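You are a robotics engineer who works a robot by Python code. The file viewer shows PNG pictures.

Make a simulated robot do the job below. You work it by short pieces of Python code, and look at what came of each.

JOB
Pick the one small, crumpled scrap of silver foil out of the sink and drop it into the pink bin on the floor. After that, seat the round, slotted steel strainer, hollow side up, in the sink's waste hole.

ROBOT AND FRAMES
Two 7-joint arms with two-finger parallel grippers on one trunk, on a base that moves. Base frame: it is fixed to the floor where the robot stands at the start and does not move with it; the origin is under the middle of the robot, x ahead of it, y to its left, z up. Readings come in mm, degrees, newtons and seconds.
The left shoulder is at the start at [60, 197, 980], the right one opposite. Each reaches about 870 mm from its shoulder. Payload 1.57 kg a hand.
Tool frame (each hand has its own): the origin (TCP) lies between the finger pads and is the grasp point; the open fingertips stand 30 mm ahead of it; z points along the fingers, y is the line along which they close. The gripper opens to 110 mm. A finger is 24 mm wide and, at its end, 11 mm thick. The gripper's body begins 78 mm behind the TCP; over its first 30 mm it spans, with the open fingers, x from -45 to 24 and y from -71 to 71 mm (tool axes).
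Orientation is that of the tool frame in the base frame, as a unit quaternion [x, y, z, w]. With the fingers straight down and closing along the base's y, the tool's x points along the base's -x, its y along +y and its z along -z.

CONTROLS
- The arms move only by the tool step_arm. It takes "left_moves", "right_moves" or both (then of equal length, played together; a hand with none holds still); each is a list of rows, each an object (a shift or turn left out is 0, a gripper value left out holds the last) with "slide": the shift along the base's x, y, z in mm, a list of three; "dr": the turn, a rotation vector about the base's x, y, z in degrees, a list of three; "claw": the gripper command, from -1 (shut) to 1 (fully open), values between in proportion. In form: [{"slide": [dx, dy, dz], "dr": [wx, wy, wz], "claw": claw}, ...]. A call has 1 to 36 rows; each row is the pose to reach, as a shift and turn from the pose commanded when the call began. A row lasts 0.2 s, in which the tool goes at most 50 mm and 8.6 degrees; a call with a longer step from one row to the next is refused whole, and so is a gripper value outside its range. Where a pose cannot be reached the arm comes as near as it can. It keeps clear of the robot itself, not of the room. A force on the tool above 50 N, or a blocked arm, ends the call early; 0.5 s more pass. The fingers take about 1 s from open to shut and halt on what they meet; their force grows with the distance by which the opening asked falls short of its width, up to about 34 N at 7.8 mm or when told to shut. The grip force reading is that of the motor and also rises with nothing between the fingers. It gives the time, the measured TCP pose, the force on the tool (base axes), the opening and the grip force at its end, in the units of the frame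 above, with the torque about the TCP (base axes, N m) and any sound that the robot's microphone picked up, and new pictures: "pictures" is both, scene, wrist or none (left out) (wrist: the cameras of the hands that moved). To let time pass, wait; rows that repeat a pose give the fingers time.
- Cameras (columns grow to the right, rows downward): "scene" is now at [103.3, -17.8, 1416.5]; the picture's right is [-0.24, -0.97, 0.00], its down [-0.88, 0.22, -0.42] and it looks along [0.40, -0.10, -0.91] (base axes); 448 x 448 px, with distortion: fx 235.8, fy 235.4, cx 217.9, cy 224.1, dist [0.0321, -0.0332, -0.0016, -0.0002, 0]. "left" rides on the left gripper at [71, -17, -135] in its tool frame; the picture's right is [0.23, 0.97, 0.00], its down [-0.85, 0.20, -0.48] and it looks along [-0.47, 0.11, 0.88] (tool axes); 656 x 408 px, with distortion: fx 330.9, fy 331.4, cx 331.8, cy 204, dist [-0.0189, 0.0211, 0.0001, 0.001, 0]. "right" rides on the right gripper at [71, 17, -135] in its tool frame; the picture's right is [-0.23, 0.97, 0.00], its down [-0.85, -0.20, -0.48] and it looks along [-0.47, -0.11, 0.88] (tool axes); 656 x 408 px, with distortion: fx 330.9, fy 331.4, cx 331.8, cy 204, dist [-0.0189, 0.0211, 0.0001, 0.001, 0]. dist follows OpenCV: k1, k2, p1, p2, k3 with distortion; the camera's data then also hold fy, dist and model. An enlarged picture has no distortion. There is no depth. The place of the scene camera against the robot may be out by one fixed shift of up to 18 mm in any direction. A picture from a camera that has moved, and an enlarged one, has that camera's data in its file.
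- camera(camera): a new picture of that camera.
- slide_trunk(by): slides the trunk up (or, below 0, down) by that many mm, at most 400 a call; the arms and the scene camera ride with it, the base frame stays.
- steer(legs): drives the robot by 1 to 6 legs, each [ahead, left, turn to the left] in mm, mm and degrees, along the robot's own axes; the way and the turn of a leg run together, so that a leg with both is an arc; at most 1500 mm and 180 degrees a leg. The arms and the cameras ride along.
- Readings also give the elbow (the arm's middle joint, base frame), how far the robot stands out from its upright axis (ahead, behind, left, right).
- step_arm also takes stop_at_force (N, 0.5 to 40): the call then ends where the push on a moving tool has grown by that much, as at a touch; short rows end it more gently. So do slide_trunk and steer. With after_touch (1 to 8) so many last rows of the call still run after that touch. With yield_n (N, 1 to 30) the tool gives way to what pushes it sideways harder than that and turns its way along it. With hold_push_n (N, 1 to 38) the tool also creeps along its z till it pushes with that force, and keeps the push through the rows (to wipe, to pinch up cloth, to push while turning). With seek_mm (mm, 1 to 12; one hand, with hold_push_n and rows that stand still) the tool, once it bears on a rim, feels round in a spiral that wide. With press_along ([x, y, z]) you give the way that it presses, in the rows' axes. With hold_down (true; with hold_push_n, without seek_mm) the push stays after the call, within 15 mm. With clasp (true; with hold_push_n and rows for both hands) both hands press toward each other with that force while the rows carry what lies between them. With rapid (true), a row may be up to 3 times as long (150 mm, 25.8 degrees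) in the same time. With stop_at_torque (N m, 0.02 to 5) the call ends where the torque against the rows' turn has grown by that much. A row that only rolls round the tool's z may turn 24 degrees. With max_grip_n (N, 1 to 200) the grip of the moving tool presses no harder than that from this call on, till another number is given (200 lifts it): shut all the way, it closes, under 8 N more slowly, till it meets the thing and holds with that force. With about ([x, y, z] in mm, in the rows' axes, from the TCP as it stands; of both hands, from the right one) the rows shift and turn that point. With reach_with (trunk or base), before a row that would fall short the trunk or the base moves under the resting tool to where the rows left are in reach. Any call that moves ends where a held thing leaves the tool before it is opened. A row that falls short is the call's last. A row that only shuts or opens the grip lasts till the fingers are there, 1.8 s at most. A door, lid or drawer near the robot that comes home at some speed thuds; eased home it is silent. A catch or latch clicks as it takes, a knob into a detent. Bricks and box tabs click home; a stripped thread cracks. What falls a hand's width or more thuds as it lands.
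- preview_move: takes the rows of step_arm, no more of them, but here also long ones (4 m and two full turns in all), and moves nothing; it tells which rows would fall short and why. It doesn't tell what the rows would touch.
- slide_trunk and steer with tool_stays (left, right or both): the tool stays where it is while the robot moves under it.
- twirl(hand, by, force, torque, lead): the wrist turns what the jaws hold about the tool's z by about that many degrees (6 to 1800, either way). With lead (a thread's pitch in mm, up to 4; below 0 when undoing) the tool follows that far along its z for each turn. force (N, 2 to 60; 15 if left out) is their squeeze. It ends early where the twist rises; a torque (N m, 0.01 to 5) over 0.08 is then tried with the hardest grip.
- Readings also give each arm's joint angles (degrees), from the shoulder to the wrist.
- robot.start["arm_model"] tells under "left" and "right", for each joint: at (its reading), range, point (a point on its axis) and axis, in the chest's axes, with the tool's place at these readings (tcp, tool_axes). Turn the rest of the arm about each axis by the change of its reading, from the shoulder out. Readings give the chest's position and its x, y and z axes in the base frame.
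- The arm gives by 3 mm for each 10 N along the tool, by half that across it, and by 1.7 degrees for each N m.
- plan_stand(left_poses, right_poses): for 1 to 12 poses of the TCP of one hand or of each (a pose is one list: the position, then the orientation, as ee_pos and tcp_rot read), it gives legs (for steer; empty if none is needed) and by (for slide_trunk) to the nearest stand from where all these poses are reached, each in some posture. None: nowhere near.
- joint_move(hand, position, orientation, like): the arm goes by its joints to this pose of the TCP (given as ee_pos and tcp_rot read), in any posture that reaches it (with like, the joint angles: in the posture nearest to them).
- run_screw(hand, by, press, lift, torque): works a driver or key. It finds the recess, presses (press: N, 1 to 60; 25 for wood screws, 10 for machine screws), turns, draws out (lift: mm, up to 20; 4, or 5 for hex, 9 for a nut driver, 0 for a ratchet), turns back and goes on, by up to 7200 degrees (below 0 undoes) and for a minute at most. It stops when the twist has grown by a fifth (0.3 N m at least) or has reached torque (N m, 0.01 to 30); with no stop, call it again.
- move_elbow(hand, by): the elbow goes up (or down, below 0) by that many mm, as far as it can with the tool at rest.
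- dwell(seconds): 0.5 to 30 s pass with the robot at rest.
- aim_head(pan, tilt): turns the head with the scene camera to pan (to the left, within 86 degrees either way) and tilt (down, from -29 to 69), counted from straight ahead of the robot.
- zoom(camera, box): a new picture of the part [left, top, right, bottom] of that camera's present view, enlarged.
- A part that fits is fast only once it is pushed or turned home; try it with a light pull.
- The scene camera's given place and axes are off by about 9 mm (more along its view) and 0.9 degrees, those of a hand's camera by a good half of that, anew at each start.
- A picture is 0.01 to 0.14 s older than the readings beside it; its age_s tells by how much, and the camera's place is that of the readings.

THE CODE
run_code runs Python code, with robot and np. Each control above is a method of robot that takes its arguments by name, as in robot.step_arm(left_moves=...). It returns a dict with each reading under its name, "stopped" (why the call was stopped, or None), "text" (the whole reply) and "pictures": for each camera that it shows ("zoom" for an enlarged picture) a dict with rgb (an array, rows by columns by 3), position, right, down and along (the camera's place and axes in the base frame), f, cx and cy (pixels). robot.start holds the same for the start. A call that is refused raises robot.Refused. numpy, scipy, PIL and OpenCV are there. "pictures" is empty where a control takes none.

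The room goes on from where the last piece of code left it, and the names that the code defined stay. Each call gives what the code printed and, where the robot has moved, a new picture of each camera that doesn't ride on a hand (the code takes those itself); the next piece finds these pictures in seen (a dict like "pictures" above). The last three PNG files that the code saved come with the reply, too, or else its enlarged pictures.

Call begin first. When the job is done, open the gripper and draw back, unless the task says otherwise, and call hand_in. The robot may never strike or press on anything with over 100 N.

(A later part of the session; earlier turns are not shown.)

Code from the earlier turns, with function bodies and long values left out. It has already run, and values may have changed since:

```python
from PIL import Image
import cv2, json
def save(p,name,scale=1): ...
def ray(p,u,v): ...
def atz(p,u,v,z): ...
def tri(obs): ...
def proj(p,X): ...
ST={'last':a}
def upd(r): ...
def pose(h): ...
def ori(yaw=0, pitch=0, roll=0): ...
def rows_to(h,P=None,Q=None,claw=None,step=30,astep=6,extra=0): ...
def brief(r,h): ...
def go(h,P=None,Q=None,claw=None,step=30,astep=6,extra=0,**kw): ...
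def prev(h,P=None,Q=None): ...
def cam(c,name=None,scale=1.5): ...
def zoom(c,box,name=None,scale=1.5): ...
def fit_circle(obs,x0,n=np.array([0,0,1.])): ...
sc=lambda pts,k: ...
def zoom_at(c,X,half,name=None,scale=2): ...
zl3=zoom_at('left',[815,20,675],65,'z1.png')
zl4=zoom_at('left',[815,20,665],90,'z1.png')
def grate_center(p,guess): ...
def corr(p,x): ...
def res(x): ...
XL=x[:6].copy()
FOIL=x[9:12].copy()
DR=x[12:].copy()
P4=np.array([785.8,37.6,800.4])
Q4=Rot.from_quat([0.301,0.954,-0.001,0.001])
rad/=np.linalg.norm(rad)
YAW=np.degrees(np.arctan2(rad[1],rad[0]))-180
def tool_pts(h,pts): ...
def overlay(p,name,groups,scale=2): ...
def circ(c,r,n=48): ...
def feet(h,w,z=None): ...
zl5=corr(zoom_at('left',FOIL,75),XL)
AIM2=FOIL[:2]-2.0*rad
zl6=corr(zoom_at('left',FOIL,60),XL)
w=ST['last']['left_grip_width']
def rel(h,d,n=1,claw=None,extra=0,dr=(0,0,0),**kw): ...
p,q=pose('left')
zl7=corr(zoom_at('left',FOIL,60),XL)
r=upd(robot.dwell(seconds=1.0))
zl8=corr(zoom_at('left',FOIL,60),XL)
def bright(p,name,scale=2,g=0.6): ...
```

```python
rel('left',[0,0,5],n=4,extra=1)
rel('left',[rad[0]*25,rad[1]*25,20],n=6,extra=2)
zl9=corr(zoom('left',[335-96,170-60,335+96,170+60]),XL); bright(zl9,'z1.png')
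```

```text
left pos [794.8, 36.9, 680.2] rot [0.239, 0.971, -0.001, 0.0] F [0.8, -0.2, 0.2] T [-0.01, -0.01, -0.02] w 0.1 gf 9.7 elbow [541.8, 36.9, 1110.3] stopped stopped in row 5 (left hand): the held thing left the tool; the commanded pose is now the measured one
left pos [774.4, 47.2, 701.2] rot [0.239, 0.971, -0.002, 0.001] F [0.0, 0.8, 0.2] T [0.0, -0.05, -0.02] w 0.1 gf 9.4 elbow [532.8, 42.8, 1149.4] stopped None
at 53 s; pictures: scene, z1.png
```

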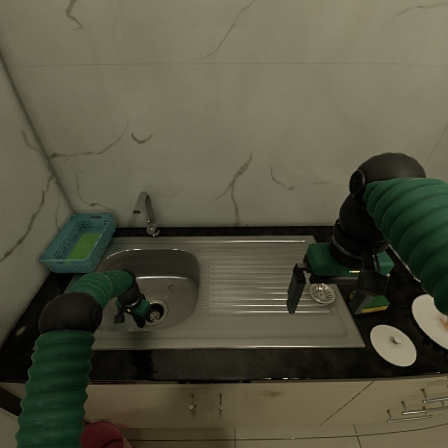

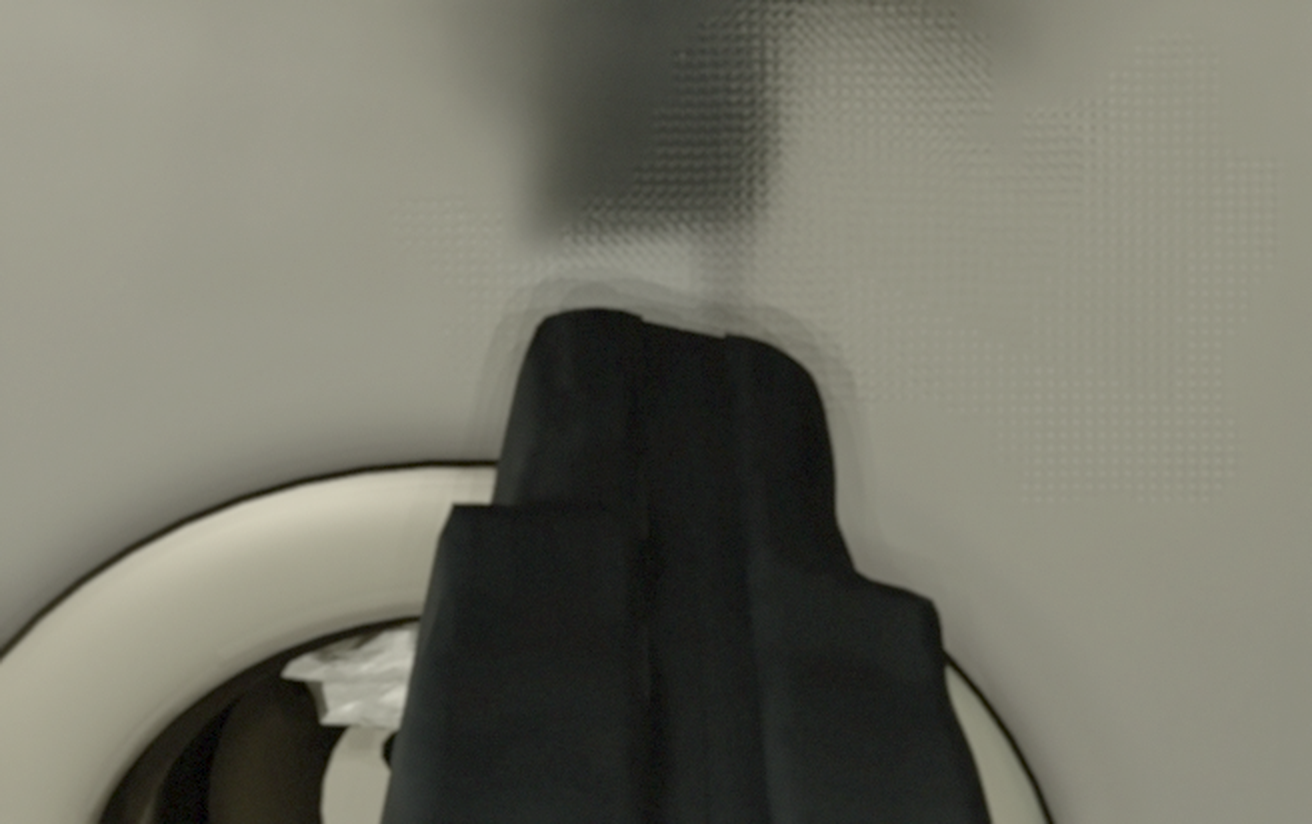

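```python
go('left',[800,35,740],ori(YAW),step=12,extra=1)
r=upd(robot.step_arm(left_moves=[{'claw':0.2}]*2)); brief(r,'left')
go('left',[850,8,740],ori(YAW),step=15,extra=2)
za=corr(zoom_at('left',[830,18,625],70),XL); bright(za,'z1.png')
go('left',[835,15,750],ori(YAW+60),step=15,extra=2)
zb=corr(zoom_at('left',[830,18,625],70),XL); bright(zb,'z2.png')
```

```text
left pos [800.1, 37.6, 737.0] rot [0.239, 0.971, -0.001, 0.0] F [-1.0, -0.4, 0.7] T [0.0, -0.01, 0.01] w 0.1 gf 9.3 elbow [534.0, 36.7, 1149.9] stopped None
left pos [800.1, 37.7, 736.8] rot [0.239, 0.971, 0.001, -0.001] F [0.4, -0.8, 0.4] T [0.0, -0.02, 0.01] w 66.1 gf 0.0 elbow [532.9, 34.9, 1147.3] stopped None
left pos [848.3, 7.5, 742.0] rot [0.235, 0.972, 0.001, -0.001] F [0.0, -0.1, 0.1] T [0.01, -0.01, 0.01] w 66.1 gf 0.1 elbow [545.9, 20.8, 1065.8] stopped None
left pos [835.4, 16.1, 750.4] rot [-0.28, 0.96, 0.0, 0.003] F [1.2, -0.4, -0.3] T [-0.01, 0.01, -0.02] w 66.1 gf 0.0 elbow [541.7, 10.1, 1110.6] stopped None
at 60 s; pictures: scene, z1.png, z2.png
```

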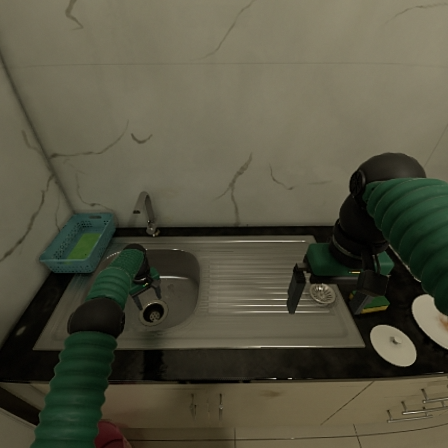

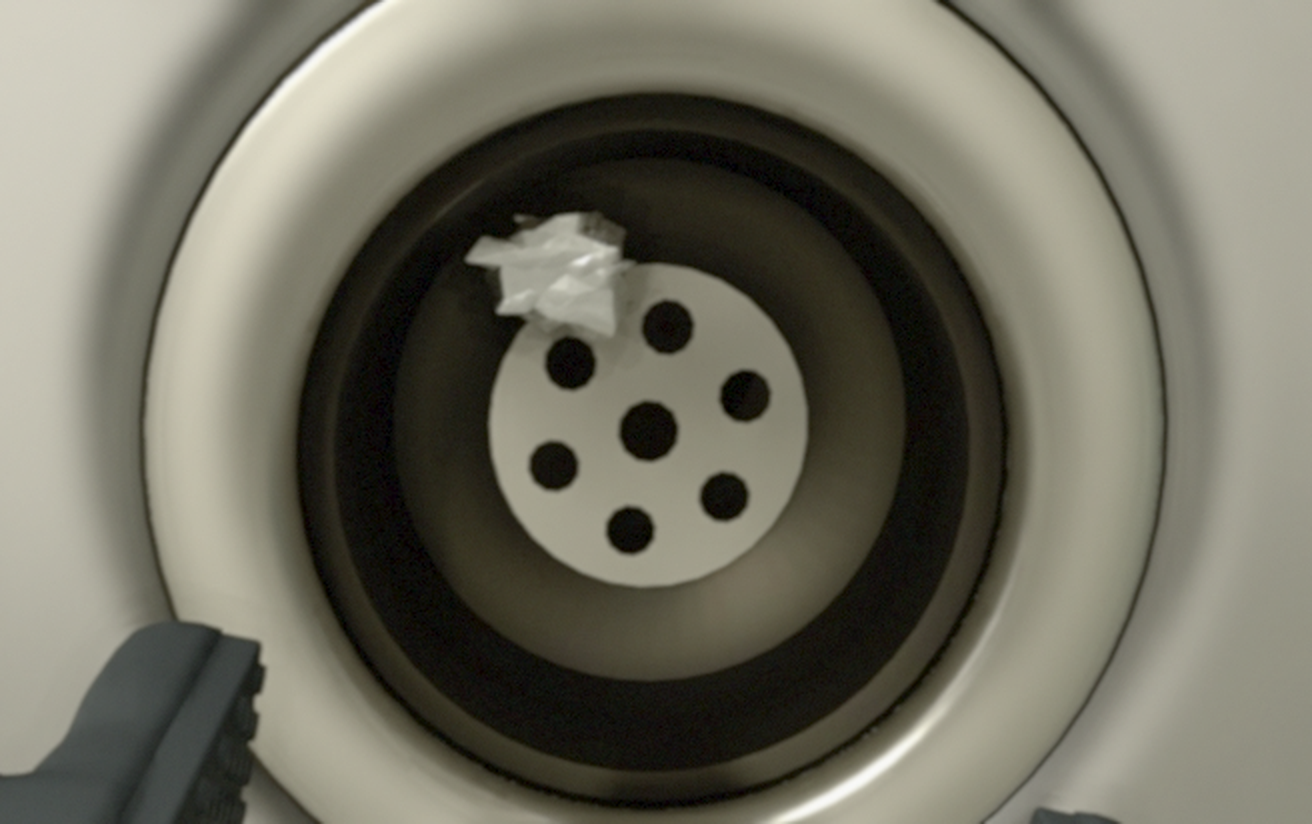

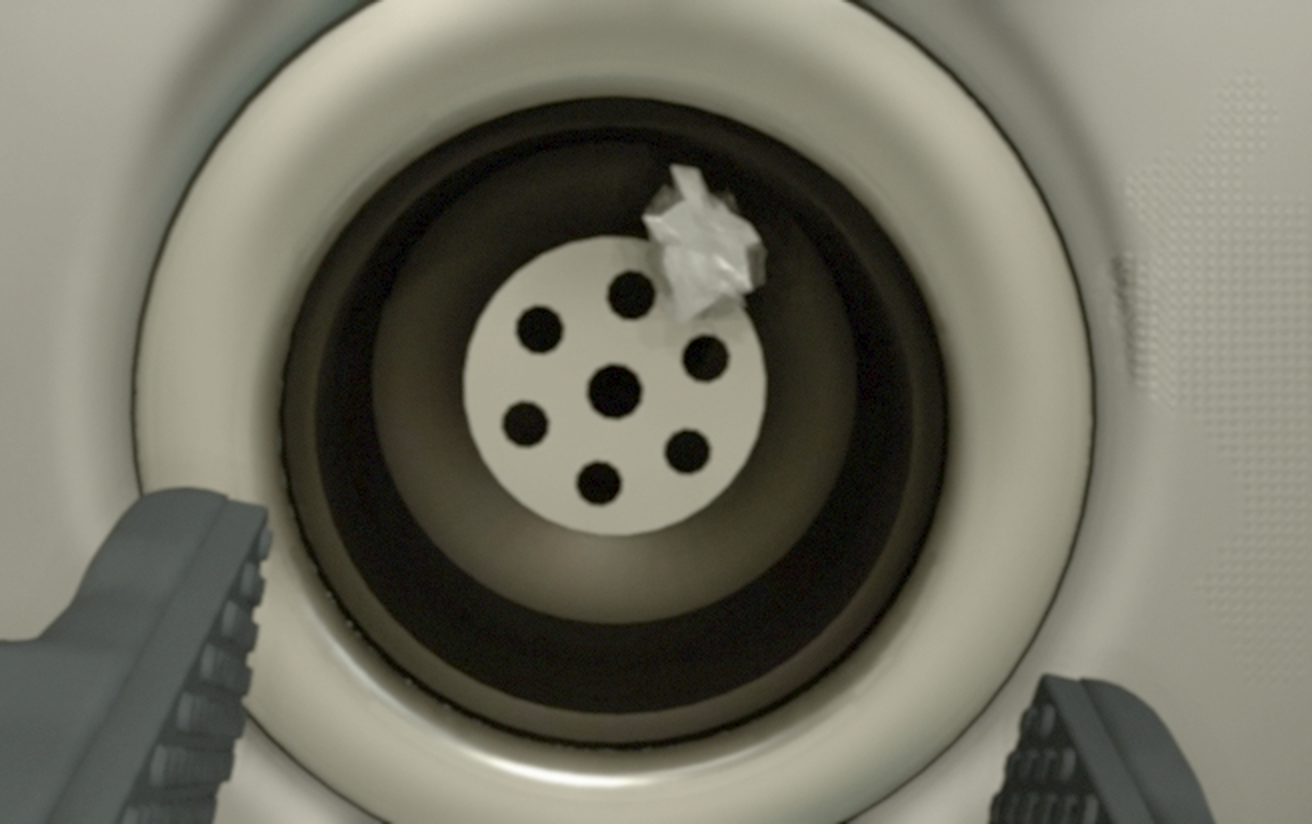

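```python
h2=lambda pts:[((u+0.5)/2-0.5,(v+0.5)/2-0.5) for u,v in pts]
def T2(a,b): 
    (u1,v1),(u2,v2)=h2([a,b]); return tri([(za,u1,v1),(zb,u2,v2)])
print('grate c',T2((648,431),(614,391)))
print('spike',T2((468,261),(672,168)),T2((487,236),(699,169)))
print('corner',T2((613,336),(682,319)),T2((497,313),(643,217)),T2((634,263),(745,307)))
print('centre',T2((560,272),(708,250)))
zl3c,zl4c=corr(zl3,XL),corr(zl4,XL)
def fc(obs,z0,r0):
    x,e=fit_circle([(p,h2(pts)) for p,pts in obs],[836,15.5,z0,r0]); return x,np.abs(e).max()
zl5_=zl5
print('grate',fc([(za,[(648,262),(488,420),(648,587),(808,425)]),(zb,[(615,236),(464,380),(615,535),(767,383)]),(zl5,[(575,491),(424,622),(575,759),(726,625)]),(zl4c,[(683,319),(589,405),(683,493),(776,407)])],615,20))
print('floor',fc([(za,[(650,158),(395,415),(650,681),(905,425)]),(zb,[(615,143),(373,375),(615,624),(858,378)]),(zl4c,[(683,546),(830,405)]),(zl3c,[(683,548),(831,402)])],620,32))
print('wall top',fc([(za,[(655,130),(334,440),(655,771),(970,440)]),(zb,[(615,126),(316,415),(615,713),(912,418)]),(zl4c,[(683,606)]),(zl3c,[(683,603)])],635,37))
print('flange in',fc([(za,[(655,92),(298,440),(655,806),(1006,440)]),(zb,[(615,96),(282,415),(615,748),(949,418)]),(zl4c,[(683,628)]),(zl3c,[(683,626),(487,430),(881,425)])],640,40))
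```

```text
grate c (array([836.06,  14.81, 613.72]), [0.2, 0.2])
spike (array([809.58,  -1.46, 619.54]), [0.3, 0.3]) (array([807.52,   1.36, 617.37]), [0.4, 0.4])
corner (array([822.3 ,  13.46, 618.27]), [0.6, 0.6]) (array([816.38,   0.3 , 619.23]), [0.2, 0.2]) (array([814.91,  18.09, 618.43]), [0.2, 0.2])
centre (array([813.37,   9.11, 619.82]), [0.4, 0.4])
grate (array([836.12,  15.12, 612.79,  20.83]), np.float64(0.9))
floor (array([836.33,  15.15, 615.36,  33.08]), np.float64(0.8))
wall top (array([836.48,  15.15, 634.84,  38.11]), np.float64(1.0))
flange in (array([836.33,  15.24, 638.36,  41.93]), np.float64(1.0))
at 60 s; pictures: none, as the robot has not moved
```

```python
outl=np.array([atz(za,u,v,618) for u,v in h2([(468,261),(487,236),(505,241),(517,218),(560,214),(598,212),(625,232),(622,258),(634,263),(614,278),(613,336),(570,324),(497,313),(503,292),(497,267)])])
outl2=np.array([atz(zb,u,v,618) for u,v in h2([(672,168),(699,169),(707,192),(730,192),(757,228),(766,255),(762,286),(745,293),(745,307),(712,307),(682,319),(670,285),(660,243),(643,217),(660,190),(677,186)])])
DC=np.array([836.2,15.2])
# finger profile in the tool frame
for u,v in [(531,343),(503,338),(470,331),(440,338),(385,455),(328,455),(305,515),(250,620),(140,822)]:
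    o,d=ray(zl4c,u/2,v/2); o=Q4.inv().apply(o-P4); d=Q4.inv().apply(d); print([np.round(o+d*(xx-o[0])/d[0]+[0,19.4,0],1) for xx in (12,8)])
im=np.full((800,800,3),255,np.uint8)
def P2(X): X=np.array(X)[...,:2]-DC; return np.round(np.stack([400-X[...,1]*9,400-X[...,0]*9],-1)).astype(np.int32)
def draw(yaw,c,w):
    im[:]=255
    for r_ in (20.8,33,38,42): cv2.circle(im,(400,400),int(r_*9),(120,120,120),1,cv2.LINE_AA)
    cv2.polylines(im,[P2(outl)],True,(255,0,0),1,cv2.LINE_AA); cv2.polylines(im,[P2(outl2)],True,(255,0,255),1,cv2.LINE_AA)
    for sgn in (-1,1):
        P=ori(yaw).apply(np.array([[12,sgn*w/2,30],[-12,sgn*w/2,30],[-12,sgn*(w/2+11),30],[12,sgn*(w/2+11),30]]))+[*c,0]
        cv2.polylines(im,[P2(P)],True,(0,120,0),2,cv2.LINE_AA); print(np.linalg.norm(P[:,:2]-DC,axis=1))
    Image.fromarray(im).save('plan.png')
draw(15,[824,12],24)
```

```text
[array([12. , -1.2, 32.5]), array([ 8. , -1.5, 43.3])]
[array([12. , -4.3, 32.1]), array([ 8. , -4.8, 42.9])]
[array([12., -8., 32.]), array([ 8. , -8.7, 42.8])]
[array([ 12. , -10.7,  27.9]), array([  8. , -11.7,  38.4])]
[array([ 12. , -11.1,  -3.3]), array([  8. , -12. ,   5.1])]
[array([ 12. , -15.6,  -5.7]), array([  8. , -16.9,   2.5])]
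[array([ 12. , -15. , -17.3]), array([  8. , -16.3,  -9.9])]
[array([ 12. , -15.1, -34.2]), array([  8. , -16.4, -28. ])]
[array([ 12. , -15.4, -57.3]), array([  8. , -16.7, -52.7])]
[27.35 11.95 22.94 33.64]
[27.41 12.08 23.07 33.73]
at 60 s; pictures: plan.png
```

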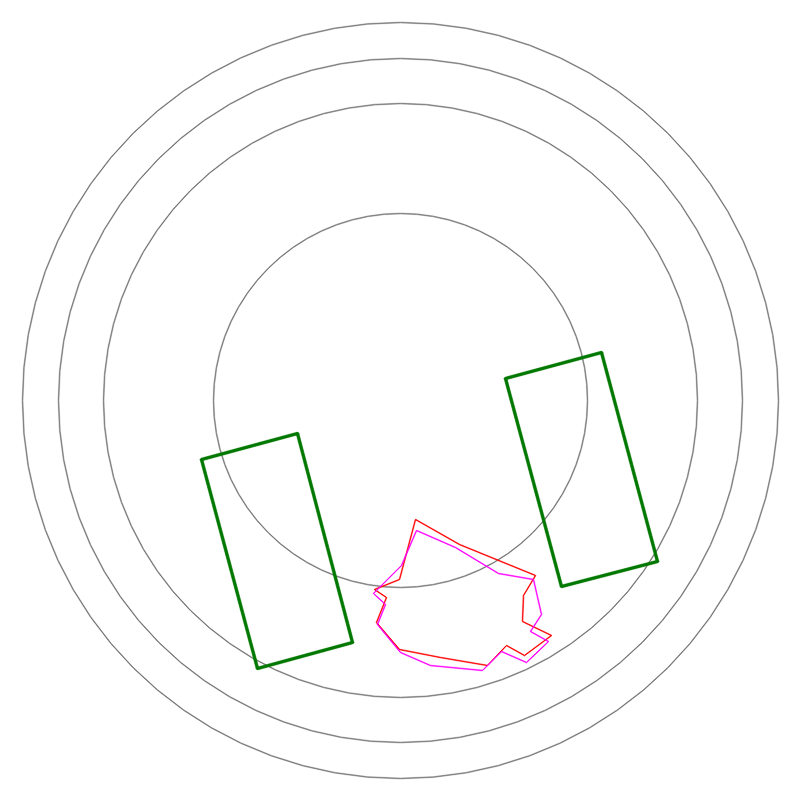

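```python
go('left',[819,10.5,720],ori(15),claw=-1,step=12,extra=4)
go('left',[819,10.5,680],ori(15),step=10,extra=2)
go('left',[819,10.5,662],ori(15),step=4,extra=2,stop_at_force=3)
F2=np.array([814,9,619.])
zc=corr(zoom_at('left',F2,60),XL); zc['rgb']=(255*(zc['rgb']/255.)**0.6).astype(np.uint8)
overlay(zc,'z1.png',[(outl,(255,0,0)),(circ([*DC,621],34.5),(255,255,0))]+[(f,(0,255,0)) for f in feet('left',0,621)])
```

```text
left pos [819.1, 10.0, 718.0] rot [-0.128, 0.992, -0.001, -0.002] F [-0.5, 0.1, -0.1] T [0.01, -0.01, 0.02] w 41.1 gf 0.0 elbow [542.9, 13.6, 1109.6] stopped None
left pos [819.1, 9.4, 680.8] rot [-0.132, 0.991, -0.002, 0.001] F [0.6, -0.5, 0.4] T [0.0, 0.02, -0.03] w 11.3 gf 0.1 elbow [546.1, 13.9, 1079.2] stopped None
left pos [816.7, 11.7, 662.3] rot [-0.133, 0.991, 0.003, -0.001] F [-0.1, -0.1, 0.4] T [0.0, -0.02, 0.02] w 0.1 gf 2.9 elbow [546.2, 12.2, 1067.4] stopped None
at 66 s; pictures: scene, z1.png
```

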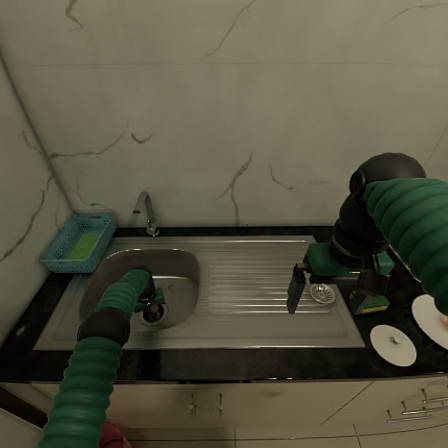

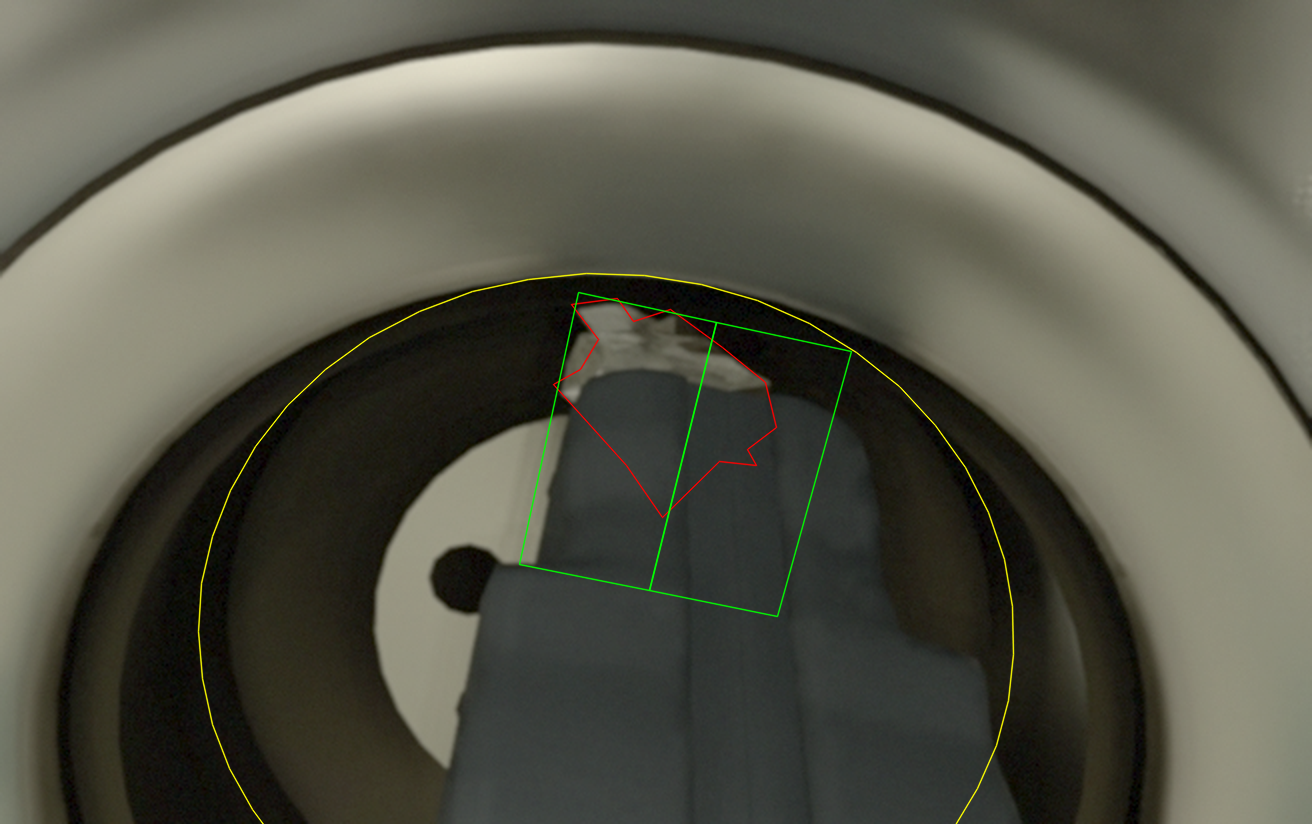

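```python
rel('left',[1.5,-2,-5],n=3,extra=1,stop_at_force=3)
rel('left',[0,0,-11],n=11,extra=1,stop_at_force=2.5)
r=upd(robot.dwell(seconds=0.6)); brief(r,'left')
zc=corr(zoom_at('left',F2,60),XL); zc['rgb']=(255*(zc['rgb']/255.)**0.6).astype(np.uint8)
overlay(zc,'z1.png',[(outl,(255,0,0))]+[(f,(0,255,0)) for f in feet('left',0)])
```

```text
left pos [819.3, 8.9, 658.1] rot [-0.133, 0.991, 0.003, -0.001] F [-0.4, 0.1, 0.3] T [0.01, 0.03, 0.04] w 0.1 gf 2.6 elbow [545.5, 9.4, 1054.7] stopped None
left pos [818.5, 9.6, 648.0] rot [-0.133, 0.991, 0.003, -0.001] F [0.3, 0.1, -0.2] T [0.03, -0.01, 0.0] w 0.1 gf 2.9 elbow [546.1, 12.7, 1044.7] stopped stopped in row 12 (left hand): the force on the tool changed by as much as was asked; the commanded pose now lies on the row's line, as far along as the tool got
left pos [818.5, 9.6, 647.9] rot [-0.133, 0.991, 0.003, 0.0] F [-0.2, -0.1, -0.5] T [0.02, -0.01, 0.01] w 0.1 gf 2.8 elbow [546.1, 12.7, 1044.7] stopped None
at 71 s; pictures: scene, z1.png
```

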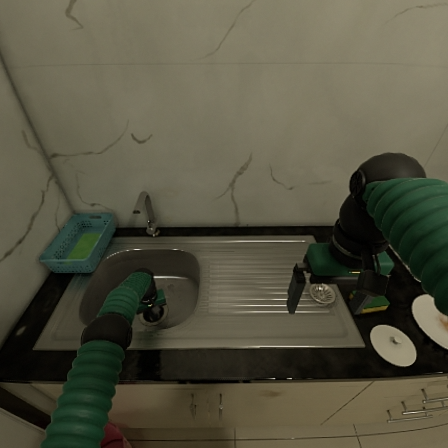

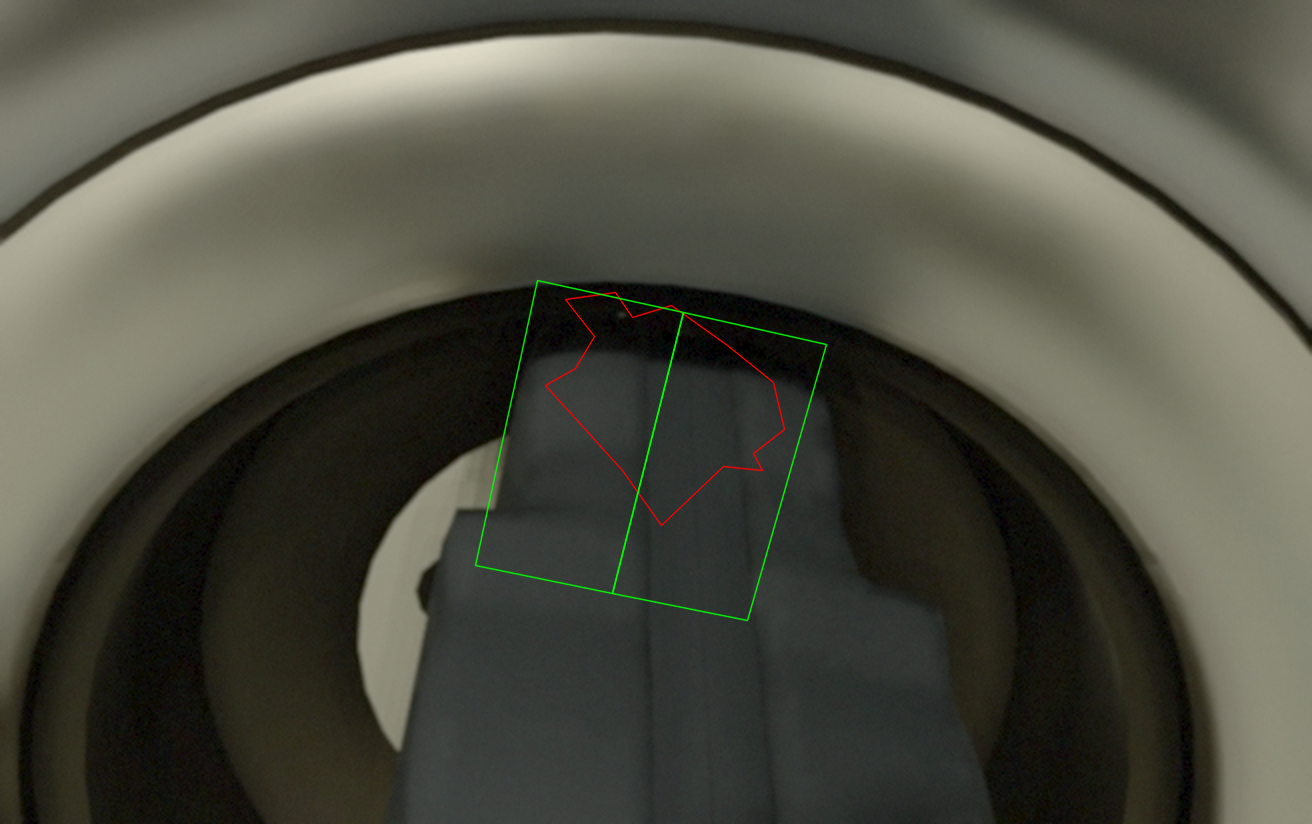

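```python
rows=[{'slide':[0,0,0]}]*4+[{'slide':[22*i/14,6*i/14,0]} for i in range(1,15)]+[{'slide':[22,6,0]}]
r=upd(robot.step_arm(left_moves=rows,hold_push_n=3)); brief(r,'left')
rel('left',[0,0,8],n=4)
go('left',[845,17,710],ori(15),step=10,extra=1)
r=upd(robot.step_arm(left_moves=[{'claw':-0.1}]*2,max_grip_n=200)); brief(r,'left')
za2=corr(zoom_at('left',[*DC,616],60),XL); bright(za2,'z1.png')
```

```text
left pos [834.8, 12.9, 648.2] rot [-0.133, 0.991, 0.002, 0.0] F [0.1, 0.1, 1.2] T [-0.01, 0.0, -0.05] w 0.1 gf 3.2 elbow [539.3, 18.6, 990.3] stopped None
left pos [837.3, 15.2, 655.2] rot [-0.133, 0.991, 0.003, 0.0] F [1.1, -0.4, 1.1] T [-0.01, 0.03, 0.0] w 0.1 gf 3.2 elbow [541.2, 20.1, 993.0] stopped None
left pos [846.3, 16.4, 710.7] rot [-0.13, 0.992, 0.001, 0.0] F [-0.3, -0.4, -0.7] T [0.01, 0.0, -0.02] w 0.1 gf 2.7 elbow [543.5, 19.3, 1045.4] stopped None
left pos [845.7, 16.1, 711.0] rot [-0.13, 0.992, 0.0, -0.002] F [0.0, 0.0, -0.4] T [0.01, -0.01, 0.0] w 49.4 gf 0.0 elbow [547.2, 19.5, 1046.0] stopped None
at 79 s; pictures: scene, z1.png
```

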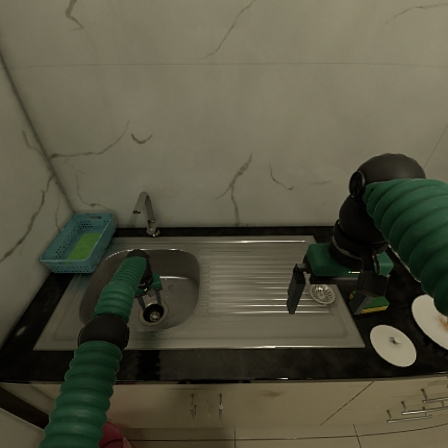

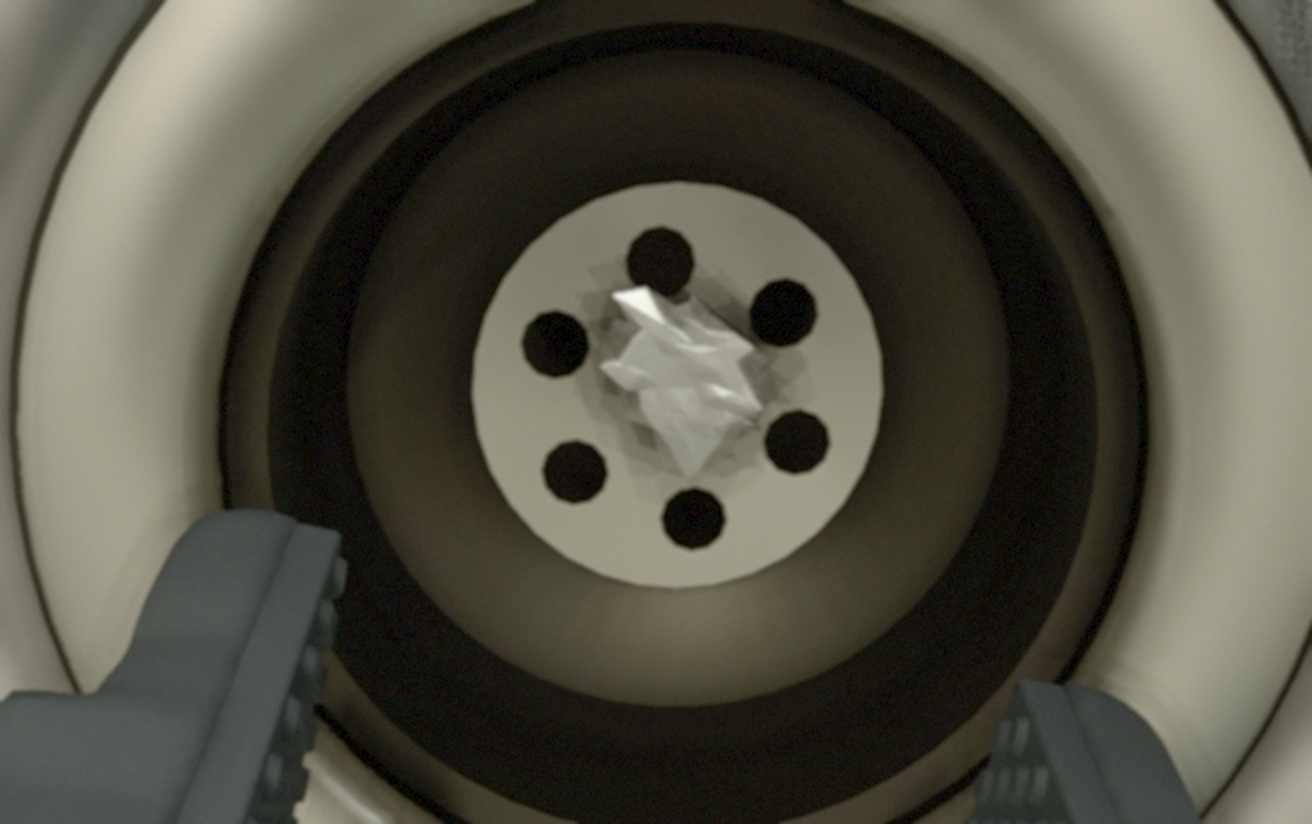

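```python
out3=np.array([atz(za2,u,v,616) for u,v in h2([(613,294),(646,286),(672,302),(697,300),(755,350),(762,408),(757,423),(730,435),(693,478),(660,447),(640,440),(630,425),(638,395),(602,367),(620,355),(607,335),(628,318)])])
from scipy.spatial import ConvexHull
hull=out3[ConvexHull(out3[:,:2]).vertices]
for yaw in range(-80,91,10):
    yv=ori(yaw).apply([0,1,0]); xv=ori(yaw).apply([1,0,0]); s_=hull@yv
    print(yaw,round(np.ptp(s_),1),'x of extremes',np.round([(hull[np.argmin(s_)]-hull.mean(0))@xv,(hull[np.argmax(s_)]-hull.mean(0))@xv],1))
print(hull)
go('left',[800,15,705],ori(15,10),step=12,extra=2)
zb2=corr(zoom_at('left',[*DC,616],35),XL); bright(zb2,'z1.png',g=0.8)
go('left',[825,35,705],ori(-55,5),step=12,extra=2)
zc2=corr(zoom_at('left',[*DC,616],35),XL); bright(zc2,'z2.png',g=0.8)
```

```text
-80 17.1 x of extremes [-0.8  4.5]
-70 18.4 x of extremes [-4.6  2.9]
-60 19.4 x of extremes [-3.   1.1]
-50 19.9 x of extremes [-1.4 -0.7]
-40 20.2 x of extremes [-3.  -2.5]
-30 20.0 x of extremes [-1.2 -4.2]
-20 19.2 x of extremes [0.6 2.8]
-10 19.2 x of extremes [2.5 1.2]
0 18.7 x of extremes [ 4.2 -0.4]
10 17.7 x of extremes [ 5.8 -1.9]
20 16.4 x of extremes [ 0.  -1.8]
30 15.8 x of extremes [ 1.4 -3.3]
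40 15.2 x of extremes [2.7 1.2]
50 14.7 x of extremes [ 3.9 -0.2]
60 14.5 x of extremes [-1.4 -1.6]
70 14.5 x of extremes [-2.  -2.9]
80 14.4 x of extremes [-0.8  3.4]
90 15.9 x of extremes [-6.1  2.2]
[[826.05  13.15 616.  ]
 [827.2    8.11 616.  ]
 [829.39   5.62 616.  ]
 [836.25   7.99 616.  ]
 [840.12  13.18 616.  ]
 [841.01  14.79 616.  ]
 [841.97  21.4  616.  ]
 [833.96  24.35 616.  ]
 [832.39  24.04 616.  ]
 [827.65  20.57 616.  ]]
left pos [798.5, 13.8, 704.6] rot [-0.129, 0.988, 0.011, 0.086] F [-0.1, 0.1, -0.3] T [-0.03, -0.01, 0.0] w 49.4 gf 0.1 elbow [525.0, -7.1, 1159.9] stopped None
left pos [824.4, 36.1, 705.2] rot [0.461, 0.886, -0.024, 0.04] F [0.7, 0.3, -0.1] T [0.0, 0.02, 0.01] w 49.4 gf 0.0 elbow [542.8, 70.0, 1103.3] stopped None
at 84 s; pictures: scene, z1.png, z2.png
```

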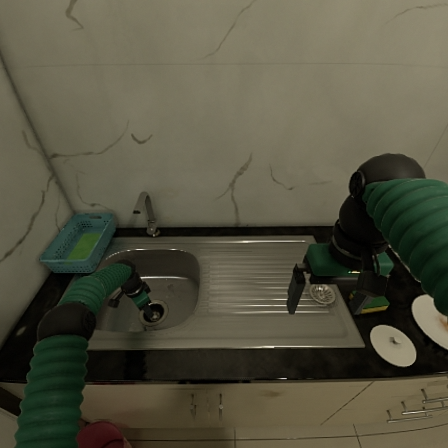

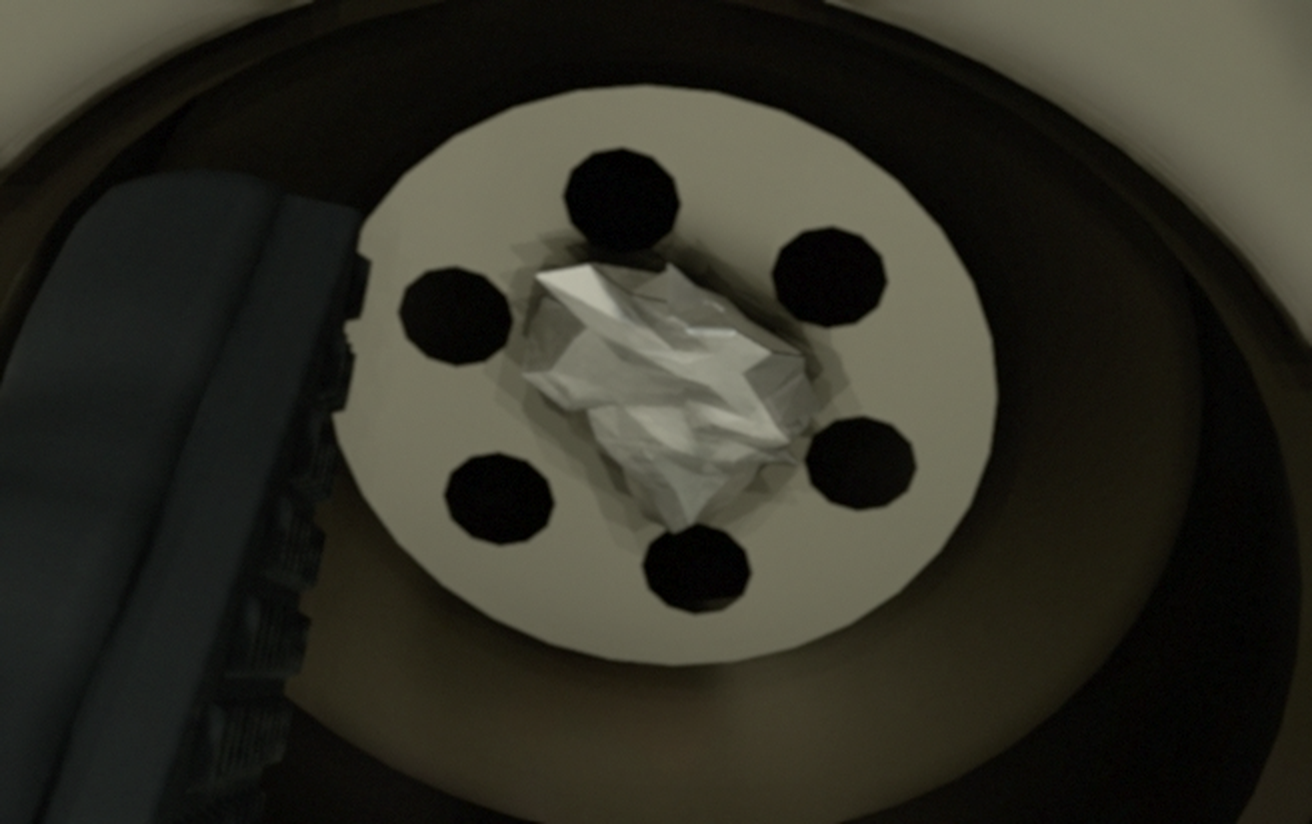

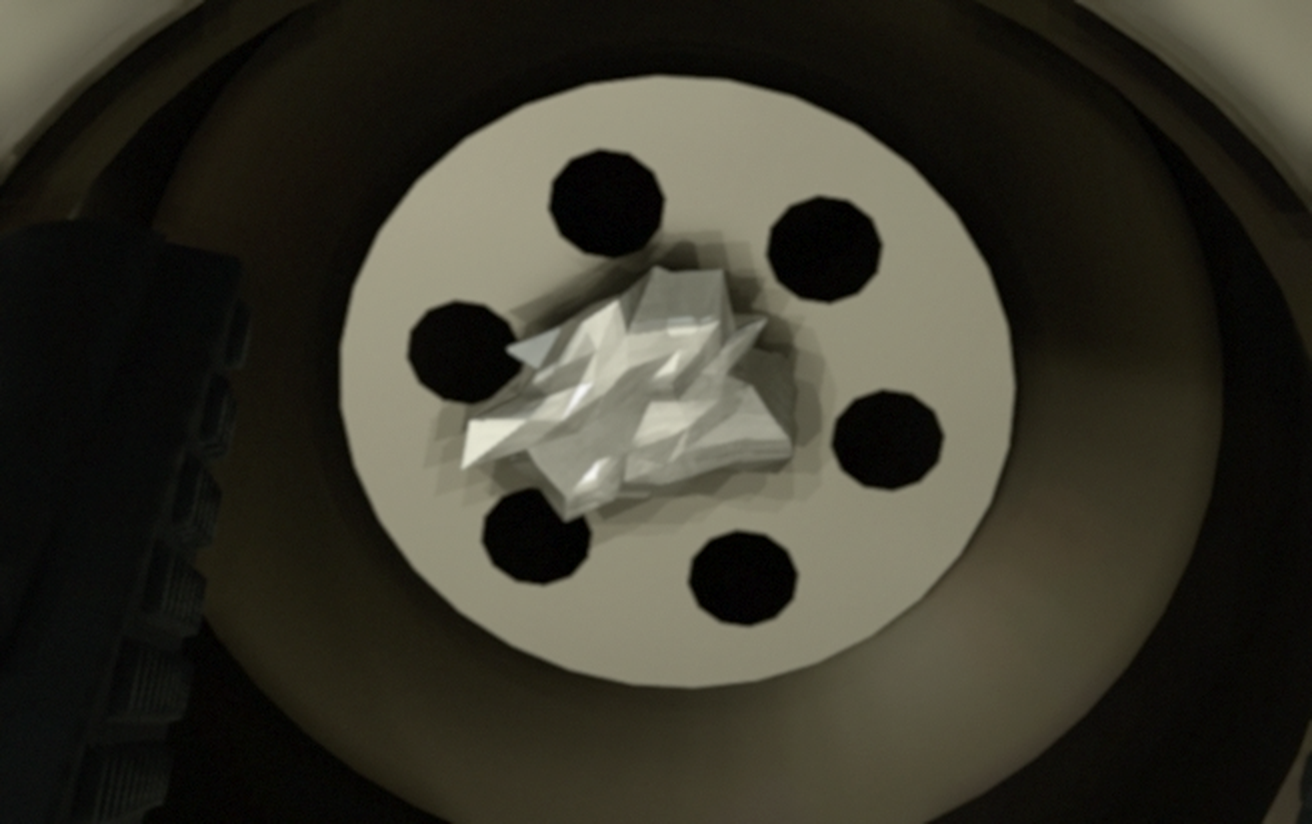

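```python
F3=np.array([833.8,15.0,616])
prev('left',[834,15,640],ori(62))
go('left',[834,15,710],ori(62),claw=24/55-1,step=12,astep=7,extra=2)
go('left',[834,15,675],ori(62),step=8,extra=2)
go('left',[834,15,657],ori(62),step=4,extra=2,stop_at_force=3)
w=ST['last']['left_grip_width']
zc=corr(zoom_at('left',F3,50),XL); zc['rgb']=(255*(zc['rgb']/255.)**0.6).astype(np.uint8)
overlay(zc,'z1.png',[(hull,(255,0,0))]+[(f,(0,255,0)) for f in feet('left',w,613)])
p,q=pose('left'); hh=q.inv().apply(hull-p); print(hh.min(0),hh.max(0)); print(ST['last']['left_joint angles'],ST['last']['chest position'])
```

```text
every row is in reach
left pos [834.4, 15.3, 710.7] rot [-0.518, 0.856, 0.003, -0.002] F [0.1, 0.1, 0.4] T [-0.02, -0.01, -0.04] w 24.2 gf 0.2 elbow [545.4, 9.2, 1072.8] stopped None
left pos [834.8, 14.9, 674.1] rot [-0.513, 0.858, 0.001, 0.0] F [-1.7, -0.3, -0.8] T [-0.02, -0.01, 0.01] w 24.2 gf 0.0 elbow [542.7, 12.4, 1037.5] stopped None
left pos [834.3, 13.7, 658.4] rot [-0.513, 0.858, 0.001, 0.0] F [0.7, 0.6, 0.1] T [-0.01, 0.01, 0.01] w 24.2 gf 0.1 elbow [544.1, 17.3, 1020.1] stopped None
[-10.37  -5.47  42.39] [ 9.48  9.03 42.42]
[2.6, 91.0, -10.4, 28.0, 11.8, 61.4, 60.6] [152.6, -157.9, 1059.0]
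at 91 s; pictures: scene, z1.png
```

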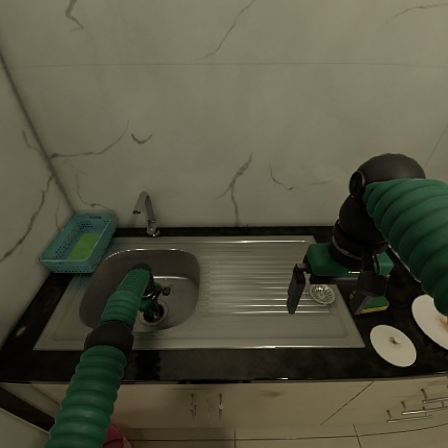

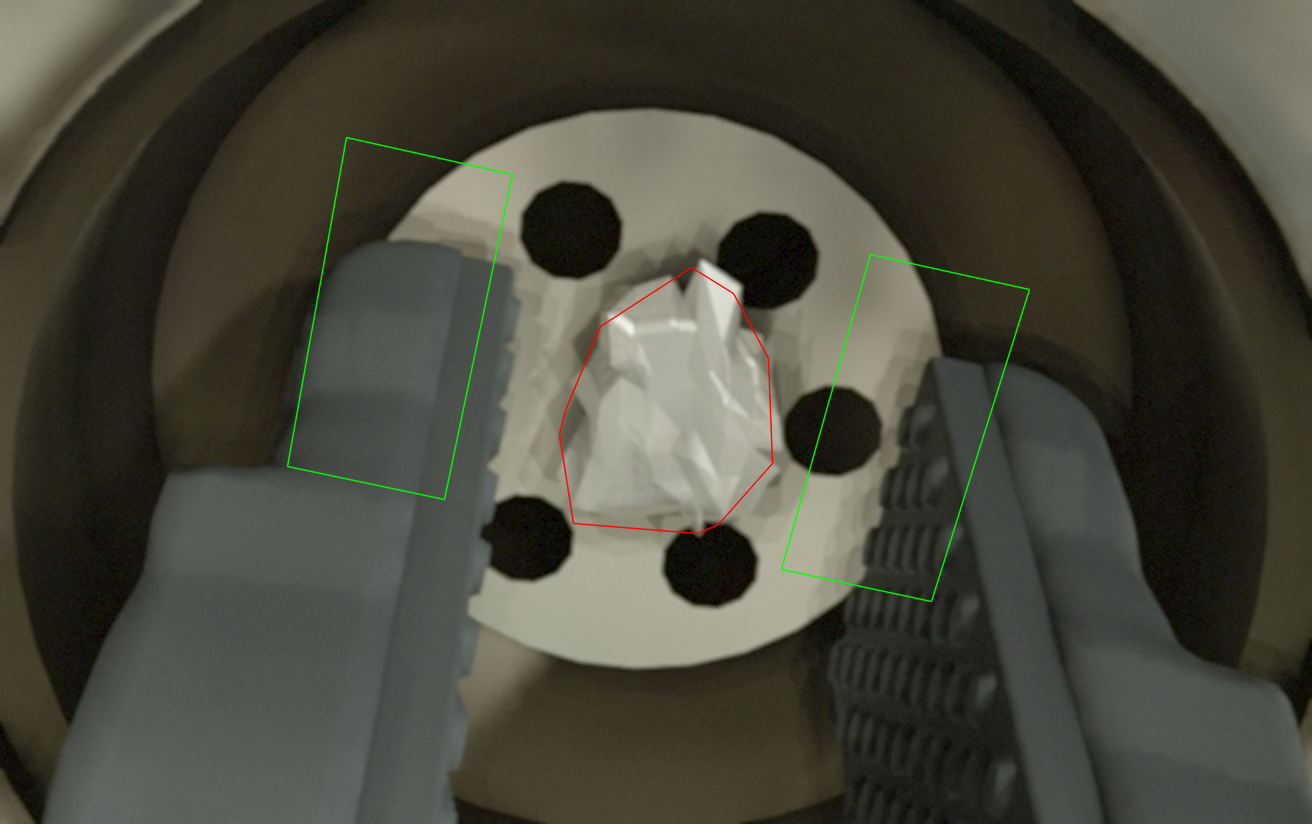

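```python
rel('left',[-1.2,0.8,-8],n=4,extra=1,stop_at_force=3)
rel('left',[0,0,-12],n=12,extra=1,stop_at_force=3)
r=upd(robot.dwell(seconds=0.6)); brief(r,'left')
zc=corr(zoom_at('left',F3,50),XL); zc['rgb']=(255*(zc['rgb']/255.)**0.6).astype(np.uint8)
overlay(zc,'z1.png',[(hull,(255,0,0))])
p,q=pose('left'); hh=q.inv().apply(hull-p); print(hh.min(0),hh.max(0)); print(ST['last']['left_joint angles'],ST['last']['chest position'])
```

```text
left pos [834.2, 15.6, 648.8] rot [-0.513, 0.858, 0.001, 0.0] F [-0.5, 0.6, -0.9] T [0.05, 0.0, 0.01] w 24.2 gf 0.0 elbow [543.3, 16.7, 1009.4] stopped None
left pos [833.6, 15.0, 641.5] rot [-0.513, 0.858, 0.001, 0.0] F [-0.1, 0.6, -1.1] T [0.05, 0.0, 0.0] w 24.2 gf 0.1 elbow [541.3, 17.1, 995.7] stopped stopped in row 8 (left hand): the force on the tool changed by as much as was asked; the commanded pose now lies on the row's line, as far along as the tool got
left pos [833.6, 14.9, 641.5] rot [-0.513, 0.858, 0.001, 0.0] F [-0.1, -0.9, -0.7] T [-0.01, -0.03, 0.01] w 24.2 gf 0.1 elbow [541.3, 17.1, 995.7] stopped None
[-9.66 -6.62 25.49] [10.19  7.88 25.52]
[3.2, 95.3, -10.5, 22.0, 11.6, 63.0, 61.1] [152.5, -157.9, 1059.0]
at 95 s; pictures: scene, z1.png
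```

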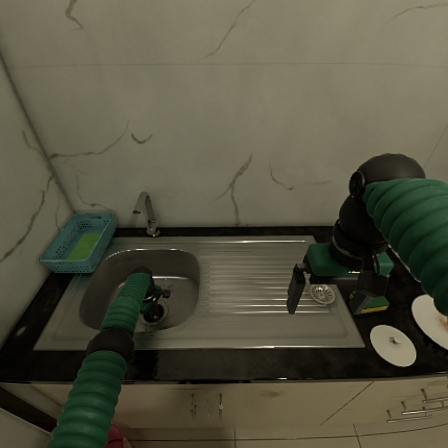

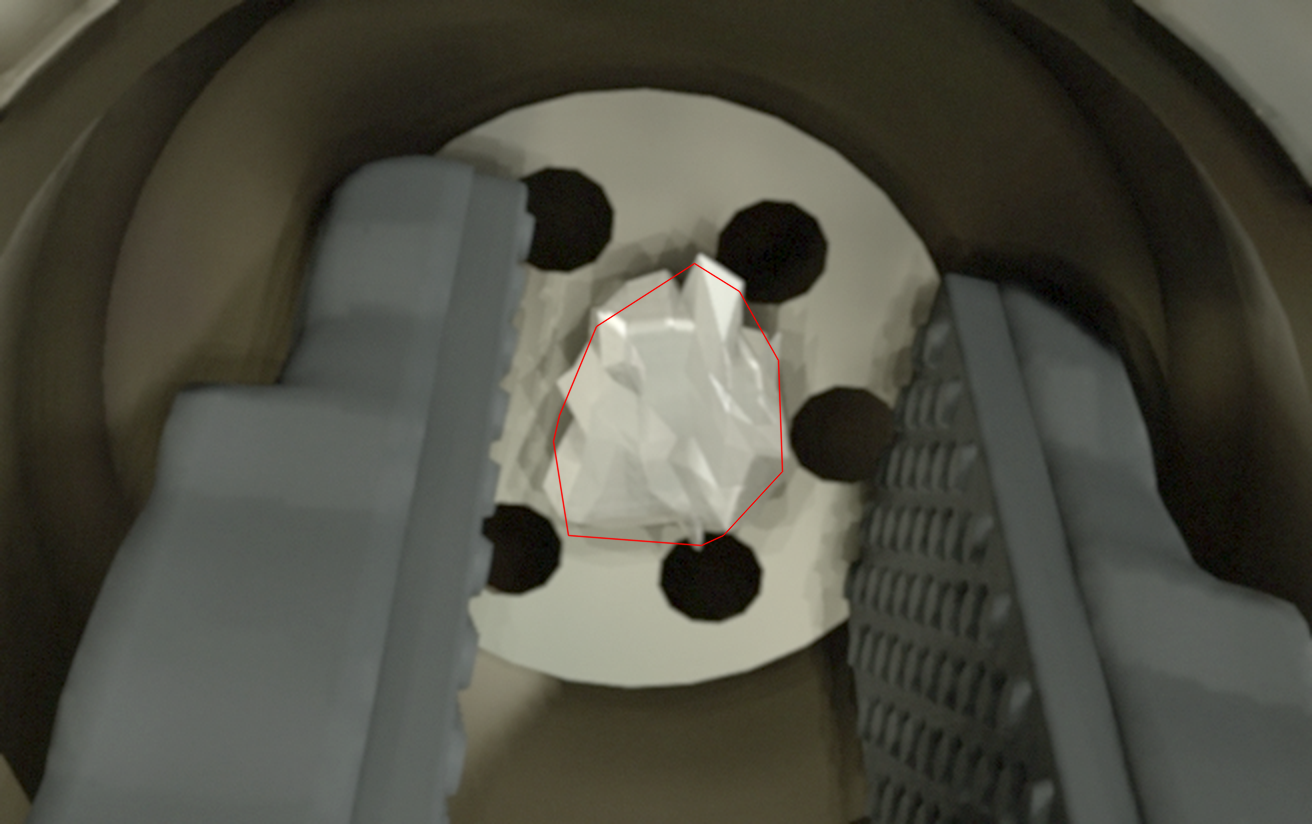

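```python
r=upd(robot.step_arm(left_moves=[{'claw':18.5/55-1}]*2,max_grip_n=5)); brief(r,'left')
rel('left',[0,0,-3],n=6,extra=1,stop_at_force=2.5)
r=upd(robot.step_arm(left_moves=[{'claw':-1}]*3,max_grip_n=5)); brief(r,'left')
r=upd(robot.dwell(seconds=1.0)); brief(r,'left')
zc=corr(zoom_at('left',F3,50),XL); bright(zc,'z1.png')
```

```text
left pos [833.3, 15.2, 641.5] rot [-0.513, 0.858, 0.002, -0.001] F [0.3, -0.3, -0.3] T [0.01, 0.01, 0.03] w 18.4 gf 0.1 elbow [540.4, 16.8, 997.1] stopped None
left pos [833.2, 15.3, 641.5] rot [-0.513, 0.858, 0.002, -0.001] F [0.5, 0.3, 0.1] T [-0.01, 0.0, 0.02] w 18.4 gf 0.3 elbow [536.9, 18.2, 994.8] stopped stopped in row 4 (left hand): the force on the tool changed by as much as was asked; the commanded pose now lies on the row's line, as far along as the tool got
left pos [832.3, 16.2, 642.8] rot [-0.514, 0.858, 0.0, 0.001] F [0.2, -0.1, 0.0] T [0.0, 0.01, -0.01] w 14.5 gf 4.0 elbow [543.4, 17.4, 1006.8] stopped None
left pos [832.2, 16.2, 642.7] rot [-0.514, 0.858, 0.0, 0.001] F [-0.4, -0.4, -0.7] T [0.01, 0.01, 0.0] w 14.5 gf 4.3 elbow [543.4, 17.4, 1006.8] stopped None
at 99 s; pictures: scene, z1.png
```

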